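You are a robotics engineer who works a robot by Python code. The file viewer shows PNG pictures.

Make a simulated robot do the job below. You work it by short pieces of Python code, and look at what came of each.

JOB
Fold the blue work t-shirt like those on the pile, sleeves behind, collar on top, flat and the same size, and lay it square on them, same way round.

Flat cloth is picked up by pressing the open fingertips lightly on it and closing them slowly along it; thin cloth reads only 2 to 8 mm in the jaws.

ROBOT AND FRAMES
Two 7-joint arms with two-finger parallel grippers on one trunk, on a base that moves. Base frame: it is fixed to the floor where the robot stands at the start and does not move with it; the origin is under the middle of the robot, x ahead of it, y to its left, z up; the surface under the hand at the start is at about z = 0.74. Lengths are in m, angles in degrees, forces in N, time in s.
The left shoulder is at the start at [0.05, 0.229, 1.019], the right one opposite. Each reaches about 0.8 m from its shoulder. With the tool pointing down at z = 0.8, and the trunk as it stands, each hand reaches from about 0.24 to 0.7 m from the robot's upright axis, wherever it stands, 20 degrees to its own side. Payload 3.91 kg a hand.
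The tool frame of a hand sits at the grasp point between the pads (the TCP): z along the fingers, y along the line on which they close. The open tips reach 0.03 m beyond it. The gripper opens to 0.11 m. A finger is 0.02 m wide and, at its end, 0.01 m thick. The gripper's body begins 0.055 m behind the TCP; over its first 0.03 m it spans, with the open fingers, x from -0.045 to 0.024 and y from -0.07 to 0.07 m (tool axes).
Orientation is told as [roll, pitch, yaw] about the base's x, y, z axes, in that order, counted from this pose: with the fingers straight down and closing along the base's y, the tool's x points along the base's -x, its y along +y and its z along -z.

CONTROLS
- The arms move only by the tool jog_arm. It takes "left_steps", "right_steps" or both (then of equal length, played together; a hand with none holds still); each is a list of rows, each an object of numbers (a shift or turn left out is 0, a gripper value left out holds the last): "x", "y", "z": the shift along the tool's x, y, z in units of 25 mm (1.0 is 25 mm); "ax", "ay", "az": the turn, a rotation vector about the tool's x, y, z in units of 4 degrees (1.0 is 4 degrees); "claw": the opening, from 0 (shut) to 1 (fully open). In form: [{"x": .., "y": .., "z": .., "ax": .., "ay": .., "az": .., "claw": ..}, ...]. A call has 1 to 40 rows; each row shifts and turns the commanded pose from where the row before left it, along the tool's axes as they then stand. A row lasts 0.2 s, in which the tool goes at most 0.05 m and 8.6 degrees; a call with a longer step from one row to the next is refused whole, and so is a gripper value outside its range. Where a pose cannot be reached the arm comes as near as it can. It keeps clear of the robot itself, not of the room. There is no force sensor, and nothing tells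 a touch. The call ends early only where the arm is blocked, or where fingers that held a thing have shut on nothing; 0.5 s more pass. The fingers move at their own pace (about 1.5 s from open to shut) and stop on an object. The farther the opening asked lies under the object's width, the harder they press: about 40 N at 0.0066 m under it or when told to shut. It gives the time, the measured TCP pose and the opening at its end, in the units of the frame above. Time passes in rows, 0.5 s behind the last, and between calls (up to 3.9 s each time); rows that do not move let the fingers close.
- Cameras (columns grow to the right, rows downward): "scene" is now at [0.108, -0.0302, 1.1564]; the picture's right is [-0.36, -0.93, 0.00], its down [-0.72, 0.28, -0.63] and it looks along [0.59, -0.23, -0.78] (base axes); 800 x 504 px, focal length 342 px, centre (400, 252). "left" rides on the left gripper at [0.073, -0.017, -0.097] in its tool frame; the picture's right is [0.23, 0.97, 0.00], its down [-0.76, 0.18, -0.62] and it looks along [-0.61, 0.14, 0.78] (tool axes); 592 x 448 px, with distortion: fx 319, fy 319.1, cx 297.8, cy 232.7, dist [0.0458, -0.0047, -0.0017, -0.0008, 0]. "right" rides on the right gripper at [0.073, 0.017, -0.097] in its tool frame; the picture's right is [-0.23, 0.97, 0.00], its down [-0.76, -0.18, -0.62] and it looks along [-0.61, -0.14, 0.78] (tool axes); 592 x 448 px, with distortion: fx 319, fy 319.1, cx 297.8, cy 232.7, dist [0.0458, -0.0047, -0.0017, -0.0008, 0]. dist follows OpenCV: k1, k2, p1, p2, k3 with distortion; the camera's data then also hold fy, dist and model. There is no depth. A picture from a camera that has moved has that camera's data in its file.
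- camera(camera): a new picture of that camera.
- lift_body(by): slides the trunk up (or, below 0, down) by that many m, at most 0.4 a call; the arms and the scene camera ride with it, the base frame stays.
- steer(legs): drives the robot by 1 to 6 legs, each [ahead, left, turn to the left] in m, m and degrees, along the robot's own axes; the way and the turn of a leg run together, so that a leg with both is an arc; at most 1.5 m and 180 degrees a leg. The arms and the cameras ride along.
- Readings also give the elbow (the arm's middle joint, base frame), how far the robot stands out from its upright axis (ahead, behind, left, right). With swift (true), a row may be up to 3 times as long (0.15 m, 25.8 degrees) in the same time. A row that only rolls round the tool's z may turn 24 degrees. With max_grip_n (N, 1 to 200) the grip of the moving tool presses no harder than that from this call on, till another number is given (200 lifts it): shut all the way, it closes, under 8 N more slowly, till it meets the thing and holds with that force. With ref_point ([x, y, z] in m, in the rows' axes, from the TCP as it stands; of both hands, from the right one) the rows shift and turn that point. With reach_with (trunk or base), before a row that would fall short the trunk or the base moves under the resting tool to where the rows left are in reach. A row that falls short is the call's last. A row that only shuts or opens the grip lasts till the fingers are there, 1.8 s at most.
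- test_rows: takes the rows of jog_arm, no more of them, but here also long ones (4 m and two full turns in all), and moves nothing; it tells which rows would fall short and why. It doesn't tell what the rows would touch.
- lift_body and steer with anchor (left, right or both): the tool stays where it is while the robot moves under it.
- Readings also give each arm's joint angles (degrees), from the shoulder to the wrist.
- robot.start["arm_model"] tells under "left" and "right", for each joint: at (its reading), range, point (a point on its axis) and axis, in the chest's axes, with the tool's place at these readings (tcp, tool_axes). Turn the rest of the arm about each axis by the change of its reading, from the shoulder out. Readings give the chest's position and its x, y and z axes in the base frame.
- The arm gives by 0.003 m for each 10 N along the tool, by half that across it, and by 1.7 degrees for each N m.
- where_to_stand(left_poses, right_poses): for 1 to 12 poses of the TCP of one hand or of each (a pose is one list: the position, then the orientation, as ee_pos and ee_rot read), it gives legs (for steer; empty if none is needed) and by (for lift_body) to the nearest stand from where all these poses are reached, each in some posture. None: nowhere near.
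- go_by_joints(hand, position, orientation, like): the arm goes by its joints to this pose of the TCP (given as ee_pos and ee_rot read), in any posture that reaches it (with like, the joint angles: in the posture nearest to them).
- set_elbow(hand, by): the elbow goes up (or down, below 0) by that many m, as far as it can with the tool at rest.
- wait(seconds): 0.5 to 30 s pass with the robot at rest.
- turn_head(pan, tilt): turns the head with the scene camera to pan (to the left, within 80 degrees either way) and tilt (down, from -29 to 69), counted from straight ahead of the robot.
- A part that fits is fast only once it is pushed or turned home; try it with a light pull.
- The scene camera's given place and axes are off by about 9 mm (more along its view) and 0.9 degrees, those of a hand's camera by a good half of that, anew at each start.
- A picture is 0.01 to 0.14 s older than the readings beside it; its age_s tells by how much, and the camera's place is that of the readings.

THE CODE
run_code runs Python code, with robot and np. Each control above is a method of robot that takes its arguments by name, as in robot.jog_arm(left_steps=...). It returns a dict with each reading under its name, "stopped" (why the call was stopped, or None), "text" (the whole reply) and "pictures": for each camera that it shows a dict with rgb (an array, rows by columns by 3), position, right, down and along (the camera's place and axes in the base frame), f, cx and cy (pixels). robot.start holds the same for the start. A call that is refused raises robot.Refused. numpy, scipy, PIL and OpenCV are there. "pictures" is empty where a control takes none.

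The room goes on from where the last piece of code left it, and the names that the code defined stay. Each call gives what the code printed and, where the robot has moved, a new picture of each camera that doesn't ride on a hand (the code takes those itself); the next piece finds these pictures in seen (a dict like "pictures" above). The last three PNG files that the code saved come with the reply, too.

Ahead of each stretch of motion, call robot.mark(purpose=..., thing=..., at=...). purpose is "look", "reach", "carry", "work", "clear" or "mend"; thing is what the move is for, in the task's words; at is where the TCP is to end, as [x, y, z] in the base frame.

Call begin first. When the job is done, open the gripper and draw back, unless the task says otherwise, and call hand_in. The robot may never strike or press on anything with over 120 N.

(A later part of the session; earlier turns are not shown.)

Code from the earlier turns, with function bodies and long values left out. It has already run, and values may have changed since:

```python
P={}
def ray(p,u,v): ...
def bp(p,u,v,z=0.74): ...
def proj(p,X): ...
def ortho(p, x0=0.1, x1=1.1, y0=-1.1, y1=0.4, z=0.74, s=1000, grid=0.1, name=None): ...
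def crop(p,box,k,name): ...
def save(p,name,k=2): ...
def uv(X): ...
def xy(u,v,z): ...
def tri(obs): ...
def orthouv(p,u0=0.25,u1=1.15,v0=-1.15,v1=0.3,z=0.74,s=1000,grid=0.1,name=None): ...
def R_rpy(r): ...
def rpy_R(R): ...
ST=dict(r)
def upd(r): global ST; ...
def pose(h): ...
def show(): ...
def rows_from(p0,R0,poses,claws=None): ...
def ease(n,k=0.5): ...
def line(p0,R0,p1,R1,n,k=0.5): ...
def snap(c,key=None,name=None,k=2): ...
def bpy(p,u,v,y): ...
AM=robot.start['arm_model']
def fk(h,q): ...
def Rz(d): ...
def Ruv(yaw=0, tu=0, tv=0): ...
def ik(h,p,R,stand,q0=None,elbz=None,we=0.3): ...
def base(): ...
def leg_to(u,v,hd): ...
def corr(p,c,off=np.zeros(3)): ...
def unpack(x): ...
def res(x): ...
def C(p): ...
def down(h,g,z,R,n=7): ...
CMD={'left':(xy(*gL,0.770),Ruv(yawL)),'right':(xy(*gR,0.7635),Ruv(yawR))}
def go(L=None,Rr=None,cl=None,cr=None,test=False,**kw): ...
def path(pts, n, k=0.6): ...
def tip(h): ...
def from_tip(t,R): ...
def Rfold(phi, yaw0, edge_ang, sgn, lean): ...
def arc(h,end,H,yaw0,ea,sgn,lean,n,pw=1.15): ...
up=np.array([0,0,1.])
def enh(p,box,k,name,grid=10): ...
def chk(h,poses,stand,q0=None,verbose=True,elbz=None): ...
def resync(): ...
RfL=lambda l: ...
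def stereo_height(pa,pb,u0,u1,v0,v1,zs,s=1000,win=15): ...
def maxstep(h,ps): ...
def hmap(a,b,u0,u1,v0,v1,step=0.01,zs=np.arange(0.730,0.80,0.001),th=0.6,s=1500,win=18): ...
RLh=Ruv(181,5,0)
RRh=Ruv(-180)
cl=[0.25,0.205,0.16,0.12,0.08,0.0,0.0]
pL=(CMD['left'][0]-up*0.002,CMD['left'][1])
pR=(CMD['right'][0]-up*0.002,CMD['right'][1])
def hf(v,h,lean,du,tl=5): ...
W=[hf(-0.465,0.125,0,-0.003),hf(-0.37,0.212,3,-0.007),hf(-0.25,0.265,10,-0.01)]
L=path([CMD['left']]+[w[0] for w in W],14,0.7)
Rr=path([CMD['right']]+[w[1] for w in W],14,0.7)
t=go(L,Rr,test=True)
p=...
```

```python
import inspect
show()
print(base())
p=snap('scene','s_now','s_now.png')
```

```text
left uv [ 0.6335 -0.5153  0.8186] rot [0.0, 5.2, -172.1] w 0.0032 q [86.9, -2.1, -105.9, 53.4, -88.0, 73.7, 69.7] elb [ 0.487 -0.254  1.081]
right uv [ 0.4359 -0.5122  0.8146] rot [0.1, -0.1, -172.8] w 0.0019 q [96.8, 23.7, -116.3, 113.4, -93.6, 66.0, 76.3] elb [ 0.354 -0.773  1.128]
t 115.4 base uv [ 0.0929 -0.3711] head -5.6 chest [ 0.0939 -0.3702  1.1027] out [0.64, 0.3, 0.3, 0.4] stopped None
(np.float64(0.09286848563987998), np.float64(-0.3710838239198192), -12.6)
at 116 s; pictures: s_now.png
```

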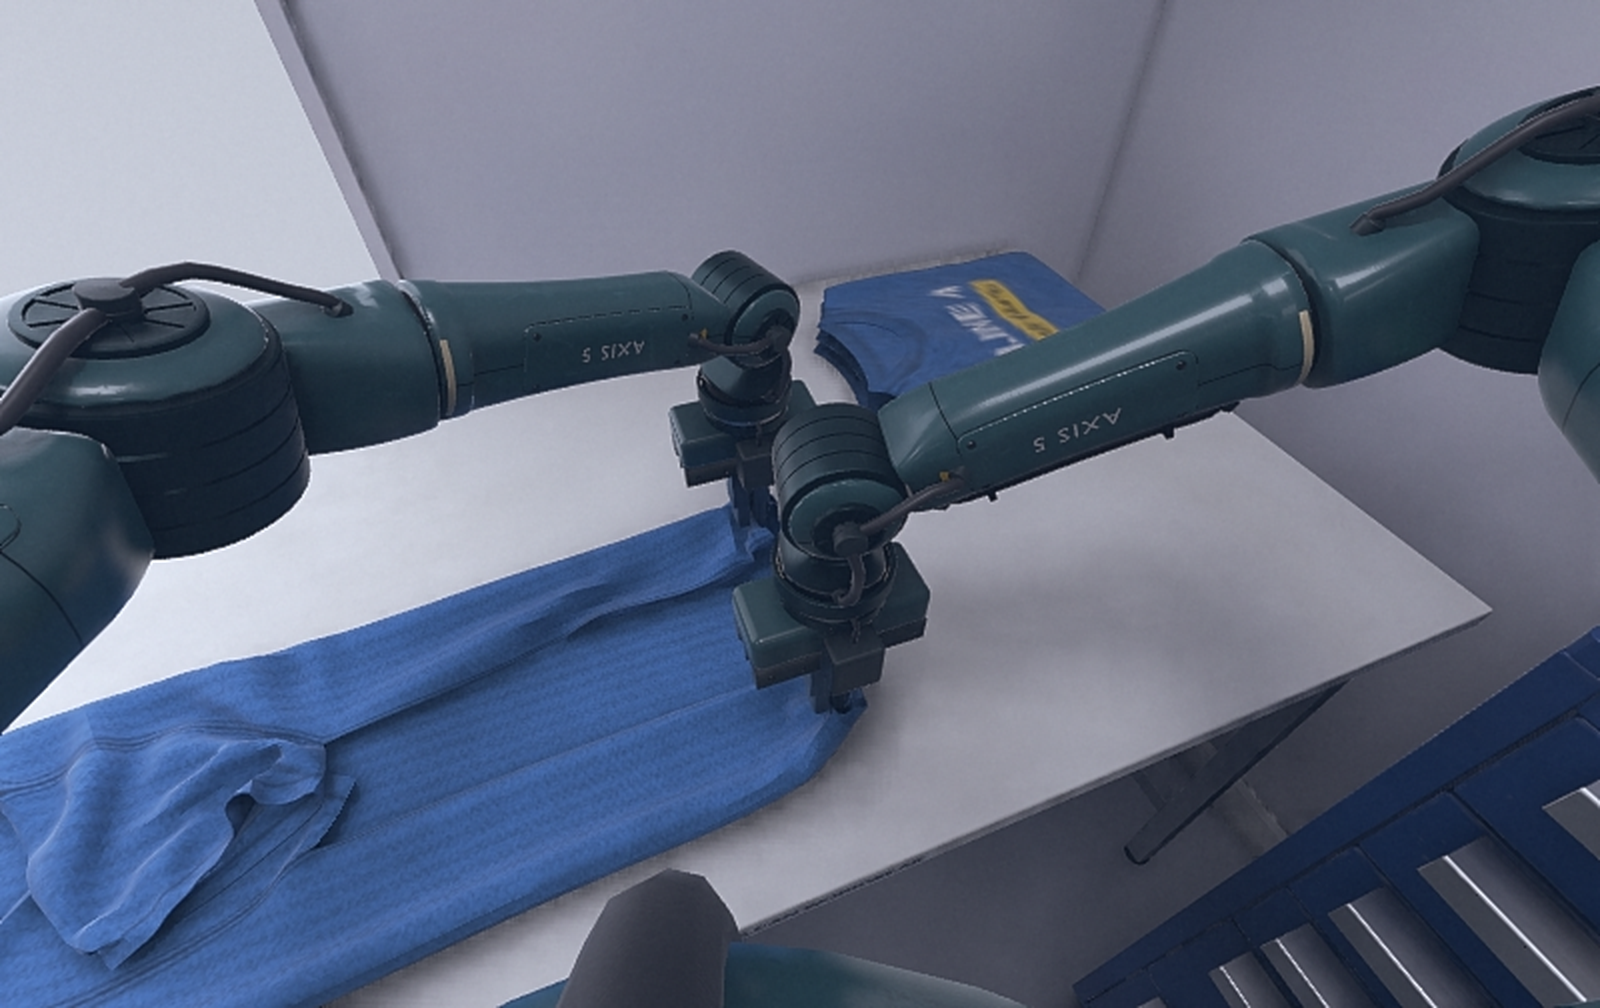

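```python
qL=ST['left_joint angles'];qR=ST['right_joint angles']
print(AM['right']['range'],AM['left']['range'])
def seq(pts):
    return [hf(*a)[0] for a in pts],[hf(*a)[1] for a in pts]
for lean in (15,25,35):
  pts=[(-0.15,0.235,8,-0.013),(-0.05,0.135,(8+lean)/2+3,-0.017),(0.038,0.03,lean,-0.02)]
  Ls,Rs=seq(pts)
  for st in [(0.09,-0.10,-12,1.10),(0.09,-0.05,-12,1.10),(0.09,0.0,-12,1.10),(0.09,0.05,-12,1.10),(0.08,-0.1,0,1.1),(0.08,-0.05,0,1.1),(0.08,0.0,0,1.1),(0.08,0.0,-6,1.1),(0.08,0.05,-6,1.1)]:
    wl,ql=chk('left',Ls,st,verbose=False); wr,qr=chk('right',Rs,st,verbose=False)
    print(lean,st,round(wl,4),ql.round(0),round(wr,4),qr.round(0))
```

```text
[[-66.0, 170.0], [-23.0, 147.0], [-147.0, 147.0], [2.0, 144.0], [-164.0, 164.0], [-115.0, 115.0], [-172.0, 172.0]] [[-66.0, 170.0], [-23.0, 147.0], [-147.0, 147.0], [2.0, 144.0], [-164.0, 164.0], [-115.0, 115.0], [-172.0, 172.0]]
15 (0.09, -0.1, -12, 1.1) 0.0 [  85.   57. -104.   99.  -91.   57.   54.] 0.0451 [  64.  -22.  -90.   76. -118.  101.   85.]
15 (0.09, -0.05, -12, 1.1) 0.0 [  85.   49. -104.   98.  -93.   57.   61.] 0.0045 [  64.  -22.  -90.   75. -118.  107.   84.]
15 (0.09, 0.0, -12, 1.1) 0.0 [  85.   42. -104.   95.  -94.   58.   67.] 0.0 [  95.  -20. -116.   85.  -82.   78.   90.]
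15 (0.09, 0.05, -12, 1.1) 0.0 [  85.   33. -103.   90.  -94.   58.   71.] 0.0 [  95.  -11. -116.   94.  -86.   78.   91.]
15 (0.08, -0.1, 0, 1.1) 0.0 [  83.   36. -100.   84.  -87.   61.   46.] 0.0 [  82.  -22. -105.   69.  -92.   91.   92.]
15 (0.08, -0.05, 0, 1.1) 0.0 [  83.   30. -100.   82.  -89.   61.   52.] 0.0 [  95.  -17. -116.   82.  -80.   78.   95.]
15 (0.08, 0.0, 0, 1.1) 0.0 [  83.   22. -101.   78.  -89.   61.   56.] 0.0 [  95.   -8. -116.   93.  -84.   78.   97.]
15 (0.08, 0.0, -6, 1.1) 0.0 [  84.   32. -102.   86.  -91.   59.   61.] 0.0 [  95.  -14. -116.   88.  -83.   78.   93.]
15 (0.08, 0.05, -6, 1.1) 0.0008 [ 82.  24. -98.  81. -93.  62.  64.] 0.0 [  95.   -5. -116.   97.  -87.   78.   94.]
25 (0.09, -0.1, -12, 1.1) 0.0 [  80.   61. -100.   98.  -82.   50.   44.] 0.0755 [  62.  -22.  -90.   77. -120.  106.   85.]
25 (0.09, -0.05, -12, 1.1) 0.0 [  80.   55. -100.   98.  -86.   50.   52.] 0.0345 [  62.  -22.  -90.   75. -121.  112.   83.]
25 (0.09, 0.0, -12, 1.1) 0.0 [  80.   47. -100.   96.  -90.   50.   59.] 0.0 [  77.  -22. -104.   75. -101.  104.   88.]
25 (0.09, 0.05, -12, 1.1) 0.0 [  81.   39. -100.   93.  -92.   50.   65.] 0.0 [  95.  -19. -118.   86.  -83.   86.   90.]
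25 (0.08, -0.1, 0, 1.1) 0.0 [ 78.  41. -94.  83. -81.  57.  37.] 0.0239 [  66.  -22.  -90.   66. -115.  110.   88.]
25 (0.08, -0.05, 0, 1.1) 0.0 [ 78.  34. -95.  82. -83.  56.  44.] 0.0 [  88.  -22. -114.   72.  -83.   93.   93.]
25 (0.08, 0.0, 0, 1.1) 0.0 [ 79.  27. -96.  80. -85.  55.  49.] 0.0 [  94.  -15. -119.   84.  -79.   86.   95.]
25 (0.08, 0.0, -6, 1.1) 0.0 [ 79.  37. -97.  87. -87.  53.  54.] 0.0 [  93.  -21. -118.   79.  -80.   87.   91.]
25 (0.08, 0.05, -6, 1.1) 0.0008 [ 77.  29. -94.  83. -91.  54.  58.] 0.0 [  95.  -12. -118.   89.  -83.   86.   93.]
35 (0.09, -0.1, -12, 1.1) 0.0 [ 74.  65. -95.  96. -70.  45.  30.] 0.1056 [  60.  -22.  -90.   77. -124.  111.   84.]
35 (0.09, -0.05, -12, 1.1) 0.0 [ 74.  59. -95.  96. -76.  44.  39.] 0.0638 [  63.  -22.  -93.   75. -119.  114.   84.]
35 (0.09, 0.0, -12, 1.1) 0.0 [ 74.  52. -95.  96. -82.  43.  48.] 0.0242 [  69.  -22.  -99.   74. -111.  114.   86.]
35 (0.09, 0.05, -12, 1.1) 0.0 [ 75.  44. -95.  93. -86.  42.  56.] 0.0 [  84.  -22. -113.   78.  -92.  103.   89.]
35 (0.08, -0.1, 0, 1.1) 0.0 [ 71.  44. -88.  81. -72.  54.  26.] 0.0538 [  66.  -22.  -91.   66. -115.  114.   88.]
35 (0.08, -0.05, 0, 1.1) 0.0 [ 72.  38. -88.  81. -76.  52.  33.] 0.0131 [  71.  -22.  -99.   65. -106.  114.   89.]
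35 (0.08, 0.0, 0, 1.1) 0.0 [ 72.  32. -89.  80. -80.  50.  40.] 0.0 [  91.  -22. -121.   74.  -77.   95.   93.]
35 (0.08, 0.0, -6, 1.1) 0.0 [ 73.  41. -91.  87. -80.  47.  43.] 0.0006 [  73.  -22. -102.   69. -105.  114.   87.]
35 (0.08, 0.05, -6, 1.1) 0.0008 [ 71.  34. -89.  84. -86.  48.  50.] 0.0 [  93.  -20. -121.   81.  -80.   94.   91.]
at 116 s; pictures: none, as the robot has not moved
```

```python
for st in [(0.09,-0.02,-10,1.10),(0.09,0.0,-10,1.10),(0.09,0.02,-12,1.10),(0.09,0.0,-8,1.10),(0.085,0.02,-10,1.10)]:
    for v,h in [(-0.16,0.235),(-0.13,0.225)]:
        l,r=hf(v,h,3,-0.015)
        wl,ql=chk('left',[l],st,verbose=False); wr,qr=chk('right',[r],st,verbose=False)
        print(st,v,round(wl,4),ql.round(0),round(wr,4),qr.round(0))
    l,r=hf(0.038,0.03,22,-0.02)
    wl,ql=chk('left',[l],st,verbose=False); wr,qr=chk('right',[r],st,verbose=False)
    print('   end',round(wl,4),ql.round(0),round(wr,4),qr.round(0))
pts=[(-0.47,0.12,0,-0.002),(-0.39,0.195,1,-0.005),(-0.32,0.232,2,-0.008)]
Ls,Rs=seq(pts)
n=12
PL=path([CMD['left']]+Ls,n); PR=path([CMD['right']]+Rs,n)
print(maxstep('left',PL),maxstep('right',PR))
t=go(PL,PR,test=True)
```

```text
(0.09, -0.02, -10, 1.1) -0.16 0.0 [104.  -1. -94.  57. -80.  90.  69.] 0.0 [ 117.   29. -100.  117.  -68.   86.   75.]
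(0.09, -0.02, -10, 1.1) -0.13 0.0 [104.   6. -96.  65. -79.  87.  70.] 0.0 [ 116.   24. -100.  115.  -69.   84.   78.]
   end 0.0 [  83.   45. -102.   95.  -89.   52.   58.] 0.0 [  79.  -22. -105.   75.  -98.  100.   89.]
(0.09, 0.0, -10, 1.1) -0.16 0.0 [104.  -5. -95.  51. -79.  89.  67.] 0.0 [ 117.   33. -101.  118.  -68.   86.   72.]
(0.09, 0.0, -10, 1.1) -0.13 0.0 [104.   2. -96.  61. -79.  88.  70.] 0.0 [ 116.   27. -100.  117.  -69.   85.   76.]
   end 0.0 [  84.   42. -104.   94.  -89.   51.   61.] 0.0 [  86.  -20. -111.   80.  -90.   92.   91.]
(0.09, 0.02, -12, 1.1) -0.16 0.0 [104.  -6. -95.  48. -79.  90.  68.] 0.0 [ 117.   34. -101.  118.  -69.   87.   68.]
(0.09, 0.02, -12, 1.1) -0.13 0.0 [104.   1. -96.  59. -79.  88.  70.] 0.0 [ 116.   29. -101.  117.  -70.   85.   73.]
   end 0.0 [  83.   42. -103.   95.  -91.   51.   64.] 0.0 [  86.  -18. -110.   83.  -91.   93.   90.]
(0.09, 0.0, -8, 1.1) -0.16 0.0 [104.  -9. -95.  47. -79.  90.  65.] 0.0 [ 118.   35. -101.  120.  -68.   86.   73.]
(0.09, 0.0, -8, 1.1) -0.13 0.0 [103.  -2. -95.  57. -79.  88.  68.] 0.0 [ 117.   30. -101.  119.  -69.   84.   77.]
   end 0.0 [  83.   39. -102.   92.  -89.   52.   59.] 0.0 [  85.  -18. -109.   82.  -91.   94.   92.]
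(0.085, 0.02, -10, 1.1) -0.16 0.0 [104. -11. -95.  42. -79.  90.  64.] 0.0 [ 118.   36. -102.  118.  -69.   87.   69.]
(0.085, 0.02, -10, 1.1) -0.13 0.0 [103.  -3. -95.  53. -80.  89.  67.] 0.0 [ 116.   31. -101.  117.  -70.   85.   73.]
   end 0.0 [  83.   39. -102.   91.  -90.   52.   62.] 0.0 [  91.  -18. -114.   83.  -86.   88.   91.]
(np.float64(0.0312), np.float64(0.3)) (np.float64(0.0311), np.float64(0.3))
every row is in reach
at 116 s; pictures: scene
```

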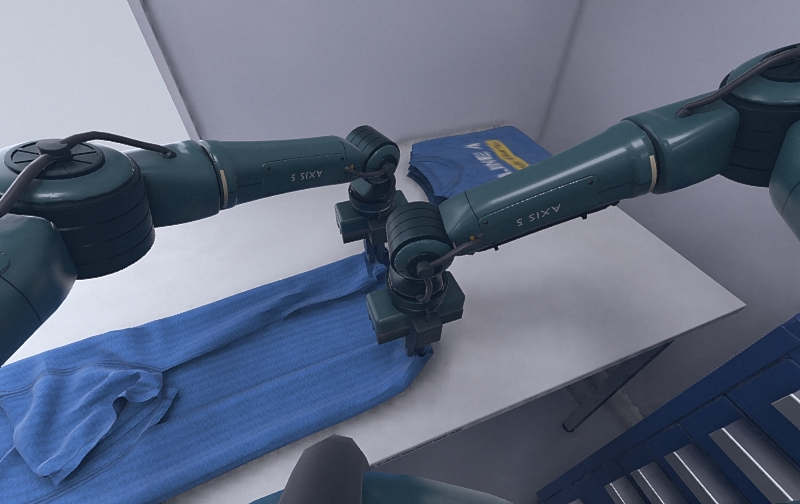

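```python
robot.mark(purpose='work',thing='t-shirt hem, folded up toward the collar',at=[float(x) for x in PL[-1][0]])
r=go(PL,PR)
snap('scene','s_h1','s_h1.png'); snap('left','l_h1','l_h1.png'); snap('right','r_h1','r_h1.png')
```

```text
left uv [ 0.6253 -0.3198  1.0065] rot [2.2, 4.8, -172.0] w 0.0032 q [107.4, 36.8, -97.6, 91.5, -79.7, 88.7, 67.3] elb [ 0.472 -0.046  1.178]
right uv [ 0.4267 -0.3166  1.0012] rot [1.8, 0.3, -172.8] w 0.0019 q [113.3, -7.6, -93.9, 92.0, -67.5, 84.4, 84.7] elb [ 0.38  -0.606  1.222]
t 118.8 base uv [ 0.0929 -0.3711] head -5.6 chest [ 0.094  -0.3705  1.1022] out [0.59, 0.3, 0.46, 0.3] stopped None
left meas-cmd [-0.0001 -0.0008 -0.0009] 0.2
right meas-cmd [-0.0013  0.0004 -0.0013] 0.4
at 120 s; pictures: scene, s_h1.png, l_h1.png, r_h1.png
```

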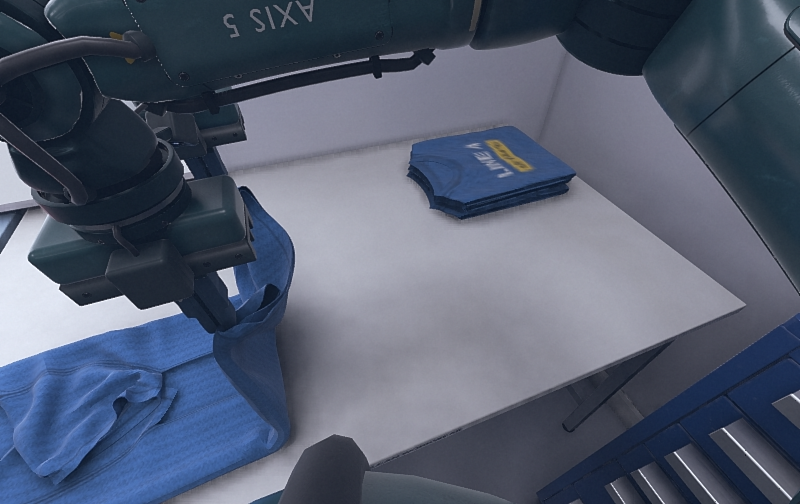

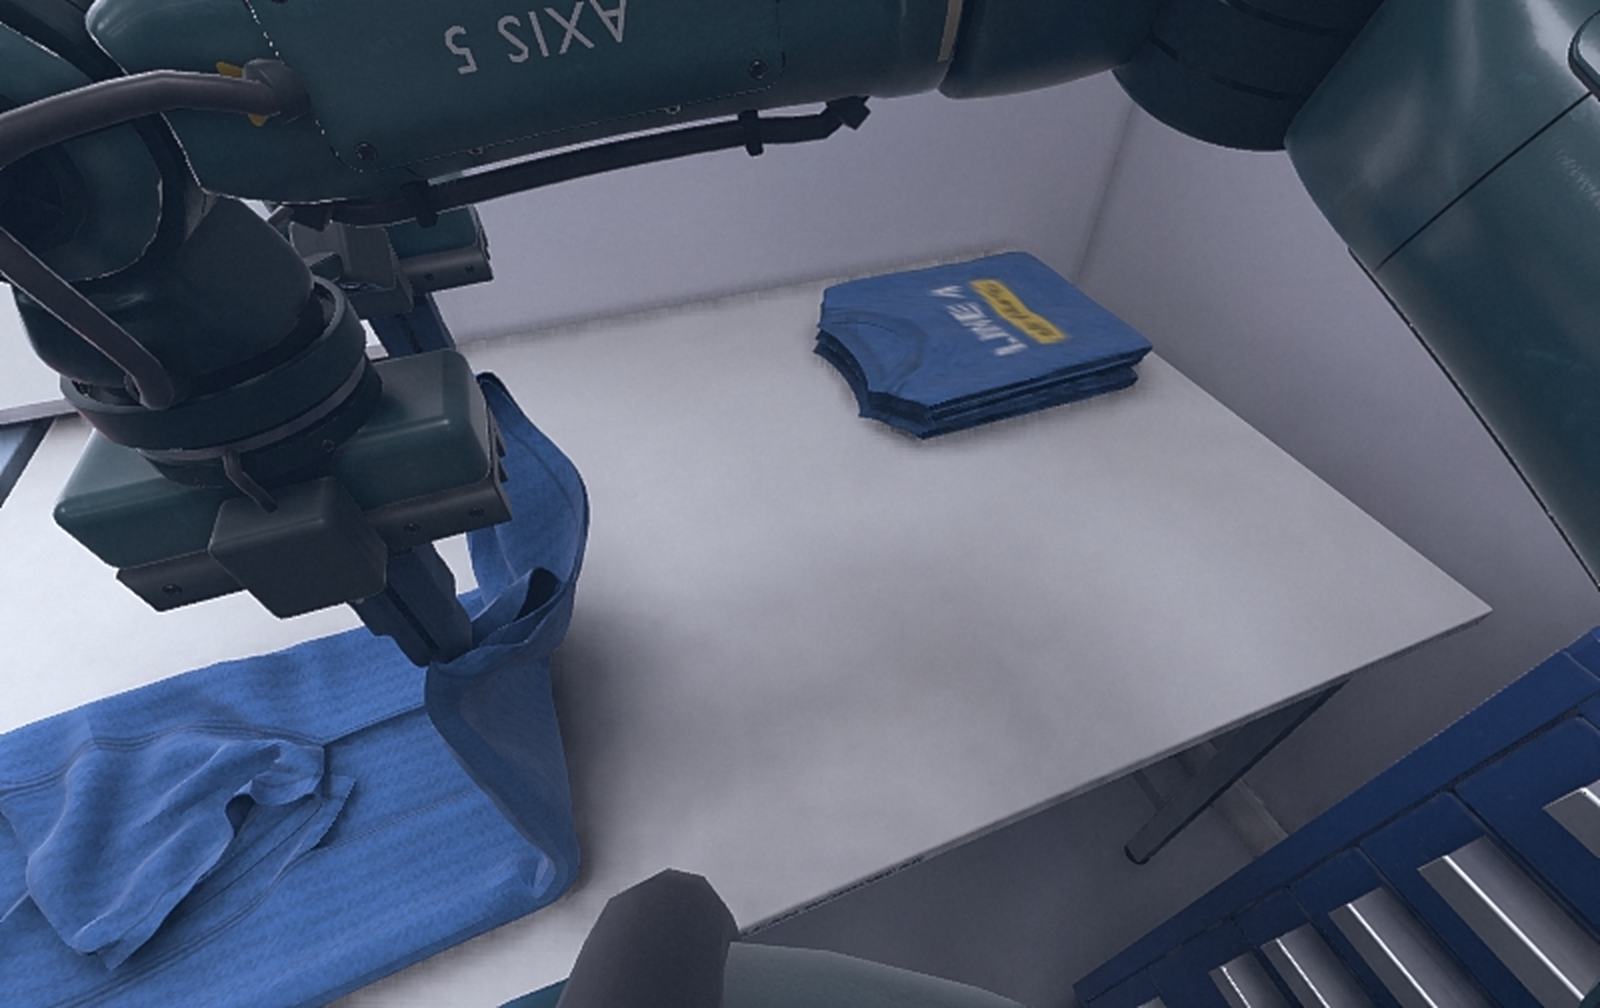

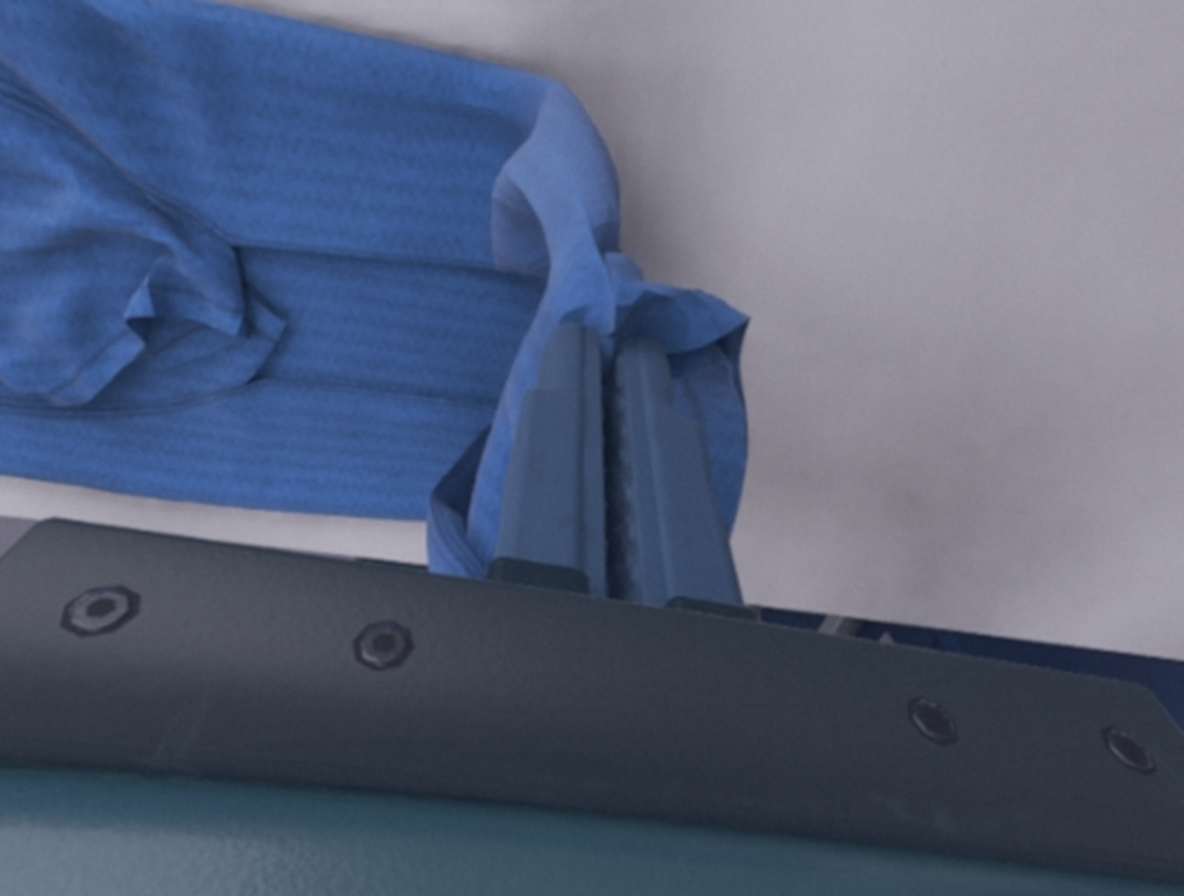

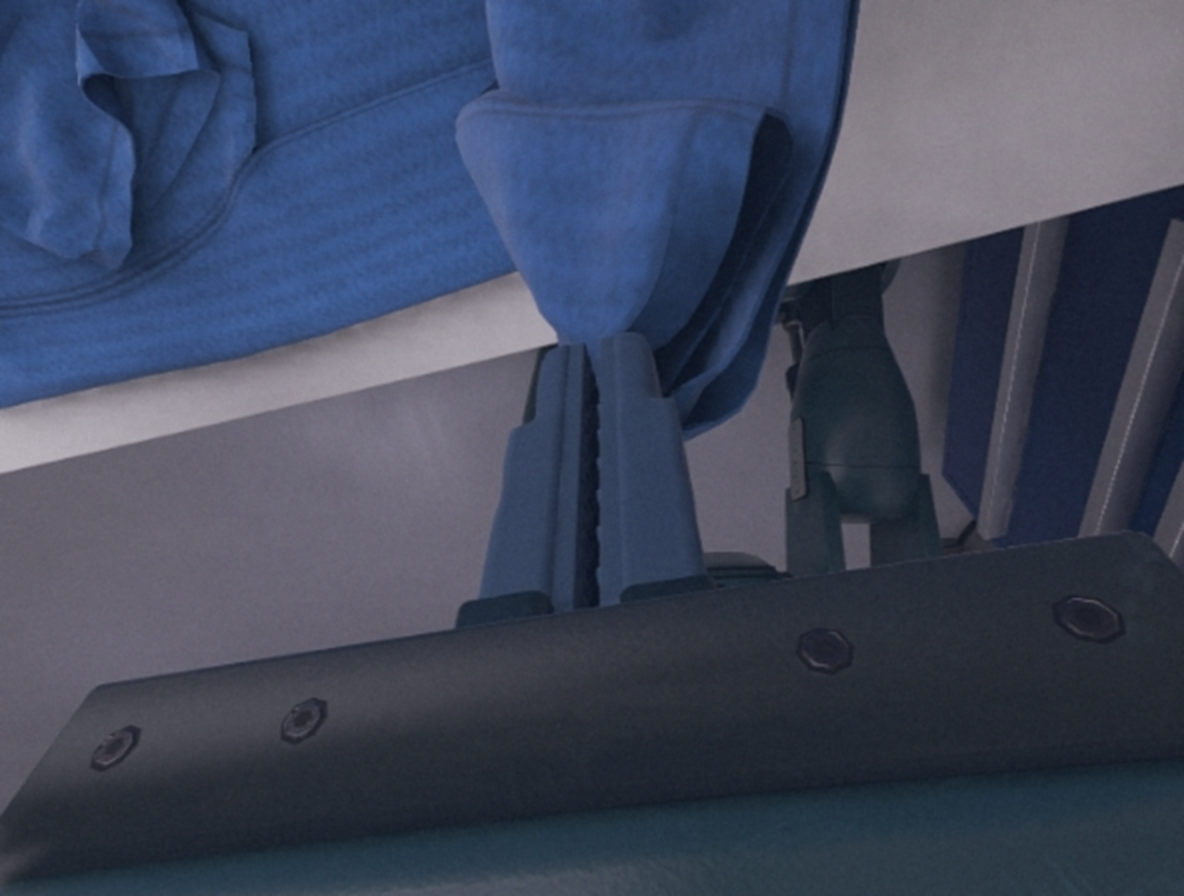

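```python
b=base()
robot.mark(purpose='work',thing='t-shirt hem, carried over the fold line',at=[float(x) for x in xy(0.62,-0.15,1.005)])
r=upd(robot.steer(legs=[leg_to(b[0]-0.005,b[1]+0.165,b[2])])); resync(); show()
if r['stopped'] is None:
    r=upd(robot.steer(legs=[leg_to(0.09,-0.005,-10)],anchor='both')); resync(); show()
snap('scene','s_h2','s_h2.png'); snap('left','l_h2','l_h2.png'); snap('right','r_h2','r_h2.png')
print(tip('left'),tip('right'))
```

```text
left uv [ 0.619  -0.1534  1.0064] rot [2.2, 4.8, -171.9] w 0.0032 q [107.4, 36.8, -97.7, 91.5, -79.7, 88.7, 67.3] elb [0.465 0.12  1.178]
right uv [ 0.4202 -0.1514  1.0007] rot [2.1, 0.2, -172.6] w 0.0019 q [113.3, -7.7, -94.0, 91.9, -67.4, 84.6, 84.6] elb [ 0.375 -0.44   1.221]
t 121.9 base uv [ 0.0859 -0.2057] head -5.5 chest [ 0.0878 -0.2057  1.1023] out [0.59, 0.3, 0.46, 0.3] stopped None
left uv [ 0.6182 -0.1555  1.0061] rot [2.1, 5.0, -171.9] w 0.0032 q [103.9, -1.2, -95.3, 57.1, -79.2, 89.2, 68.9] elb [0.471 0.121 1.175]
right uv [ 0.4195 -0.1534  1.0004] rot [2.2, 0.3, -172.6] w 0.0019 q [113.3, 30.2, -97.0, 118.5, -70.8, 86.9, 76.0] elb [ 0.33  -0.433  1.21 ]
t 129.3 base uv [ 0.0917 -0.0188] head -2.9 chest [ 0.0908 -0.0182  1.1023] out [0.63, 0.3, 0.3, 0.43] stopped stopped in leg 1: the robot was blocked (the scanner: something stands in the base's way); the commanded pose is now the measured one
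[ 0.6207913  -0.15654245  0.97623423] [ 0.41970084 -0.15452228  0.97042252]
at 129 s; pictures: scene, s_h2.png, l_h2.png, r_h2.png
```

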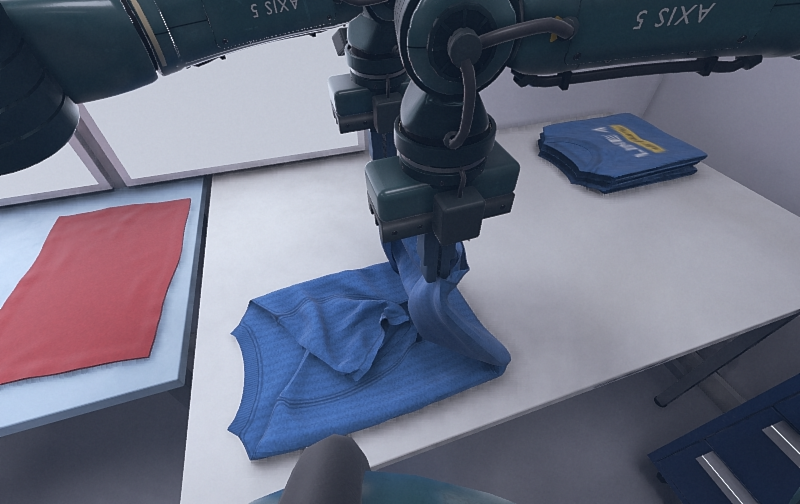

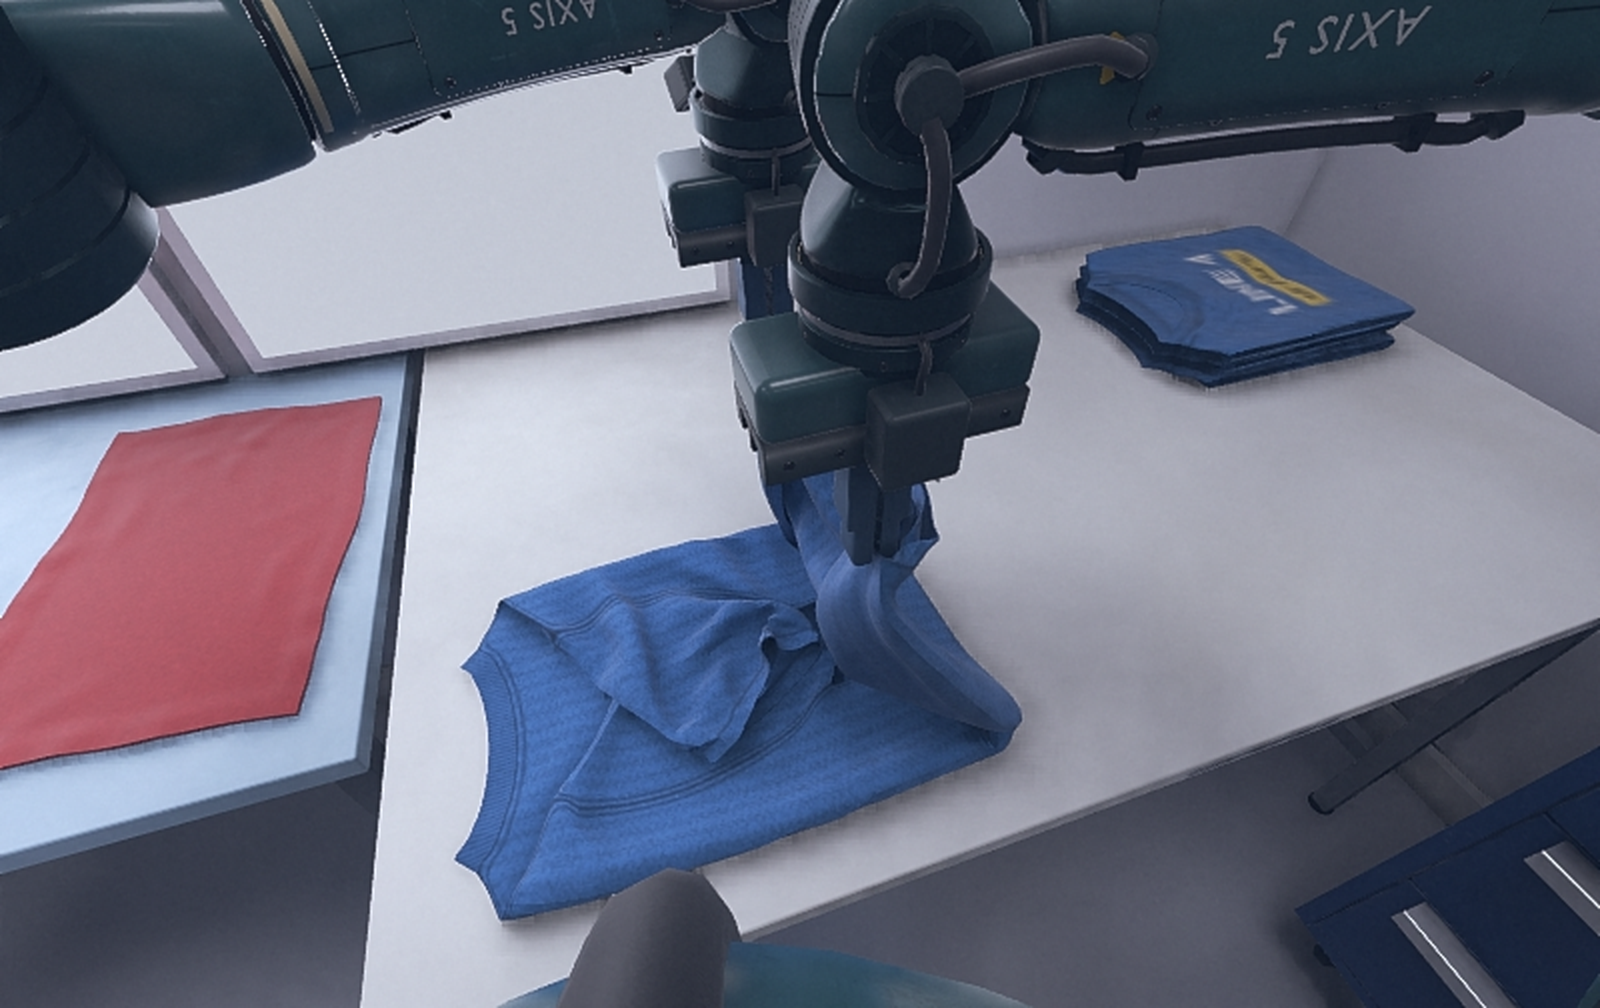

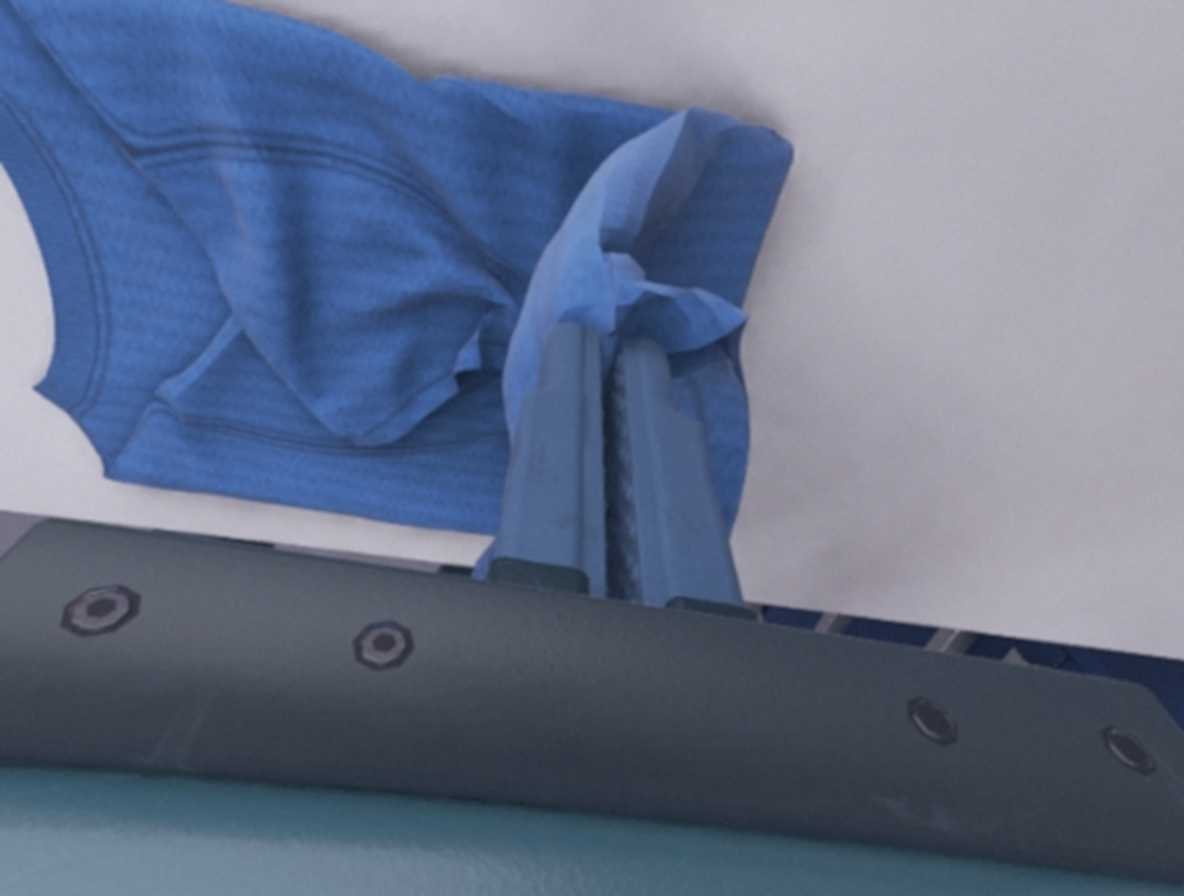

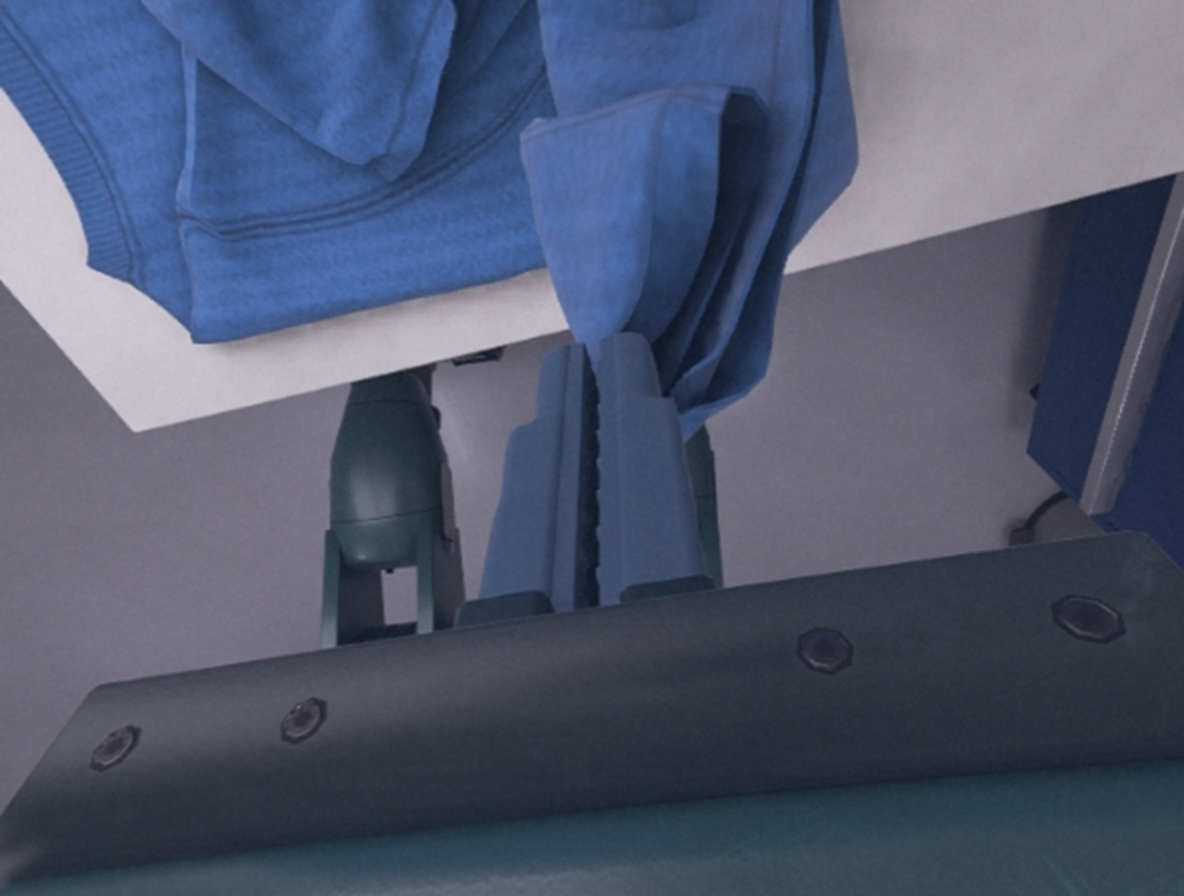

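```python
a=orthouv(C(P['s_h2']),0.3,0.8,-0.4,0.2,z=0.745,s=1600,grid=0.05,name='o1.png')
b=orthouv(C(P['l_h2']),0.3,0.8,-0.4,0.2,z=0.745,s=1600,grid=0.05,name='o2.png')
c=orthouv(C(P['r_h2']),0.3,0.8,-0.4,0.2,z=0.745,s=1600,grid=0.05,name='o3.png')
```

```text
at 129 s; pictures: o1.png, o2.png, o3.png
```

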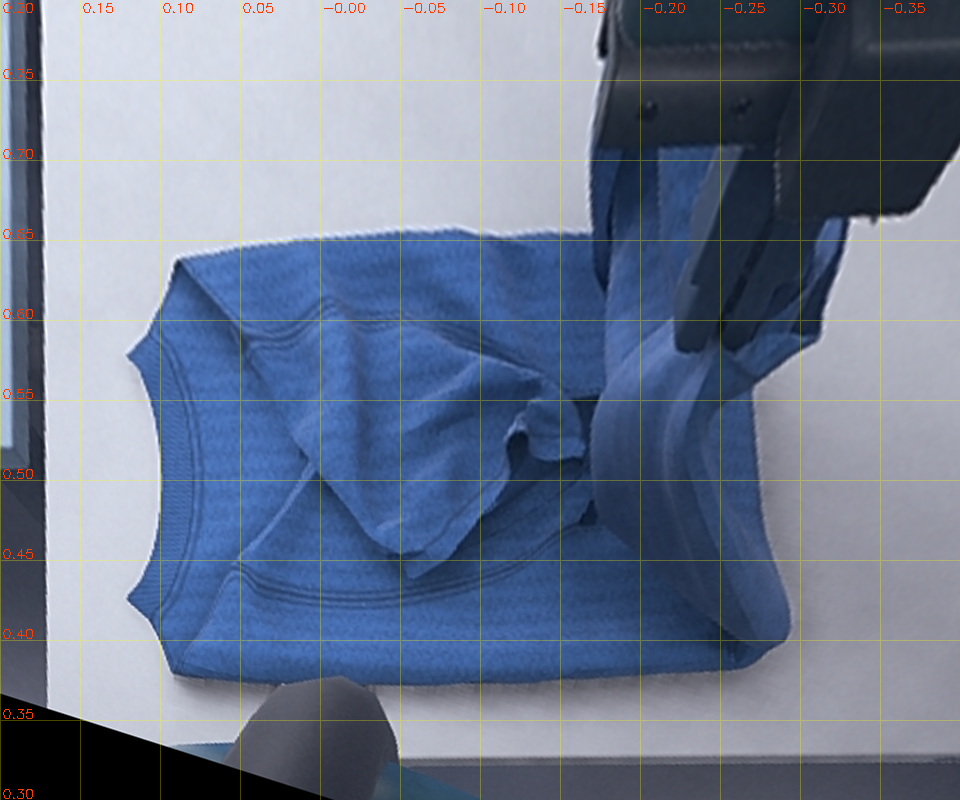

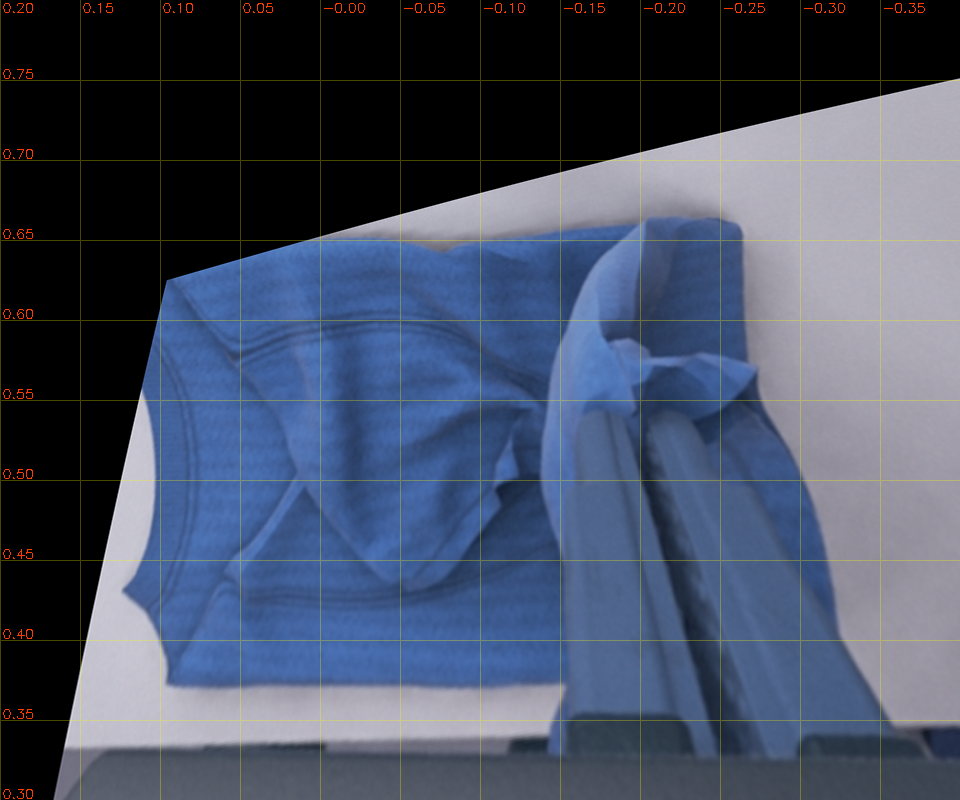

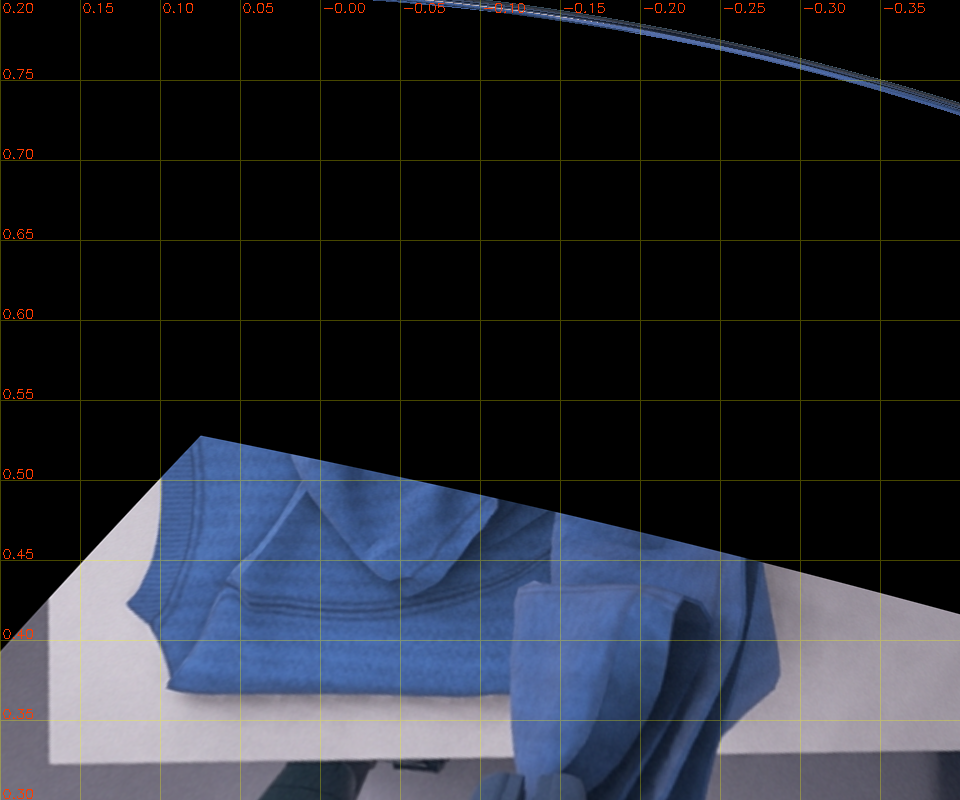

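```python
pts=[(-0.085,0.192,7,-0.019),(-0.025,0.128,13,-0.022),(0.014,0.06,19,-0.023)]
Ls,Rs=seq(pts)
n=13
PL=path([CMD['left']]+Ls,n); PR=path([CMD['right']]+Rs,n)
print(maxstep('left',PL),maxstep('right',PR))
t=robot.test_rows(left_steps=rows_from(*CMD['left'],PL),right_steps=rows_from(*CMD['right'],PR)); print(t['text'])
if 'every row is in reach' in t['text']:
    robot.mark(purpose='work',thing='t-shirt hem, laid over the shoulders',at=[float(x) for x in PL[-1][0]])
    r=go(PL,PR)
    snap('scene','s_h3','s_h3.png'); snap('left','l_h3','l_h3.png'); snap('right','r_h3','r_h3.png')
```

```text
(np.float64(0.0267), np.float64(1.7)) (np.float64(0.0267), np.float64(1.7))
every row is in reach
left uv [0.6104 0.0244 0.833 ] rot [19.1, 4.3, -171.1] w 0.0032 q [84.5, 41.2, -98.8, 95.5, -91.2, 58.9, 64.6] elb [0.453 0.343 1.076]
right uv [0.4133 0.026  0.8283] rot [18.7, 0.2, -173.0] w 0.0019 q [97.1, -18.4, -112.9, 86.9, -80.7, 84.3, 92.1] elb [ 0.403 -0.188  1.13 ]
t 132.2 base uv [ 0.0917 -0.0188] head -2.9 chest [ 0.0908 -0.0182  1.1023] out [0.58, 0.3, 0.48, 0.3] stopped None
left meas-cmd [-0.      0.0006 -0.0008] 0.3
right meas-cmd [ 0.0003  0.0003 -0.0006] 0.4
at 133 s; pictures: scene, s_h3.png, l_h3.png, r_h3.png
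```

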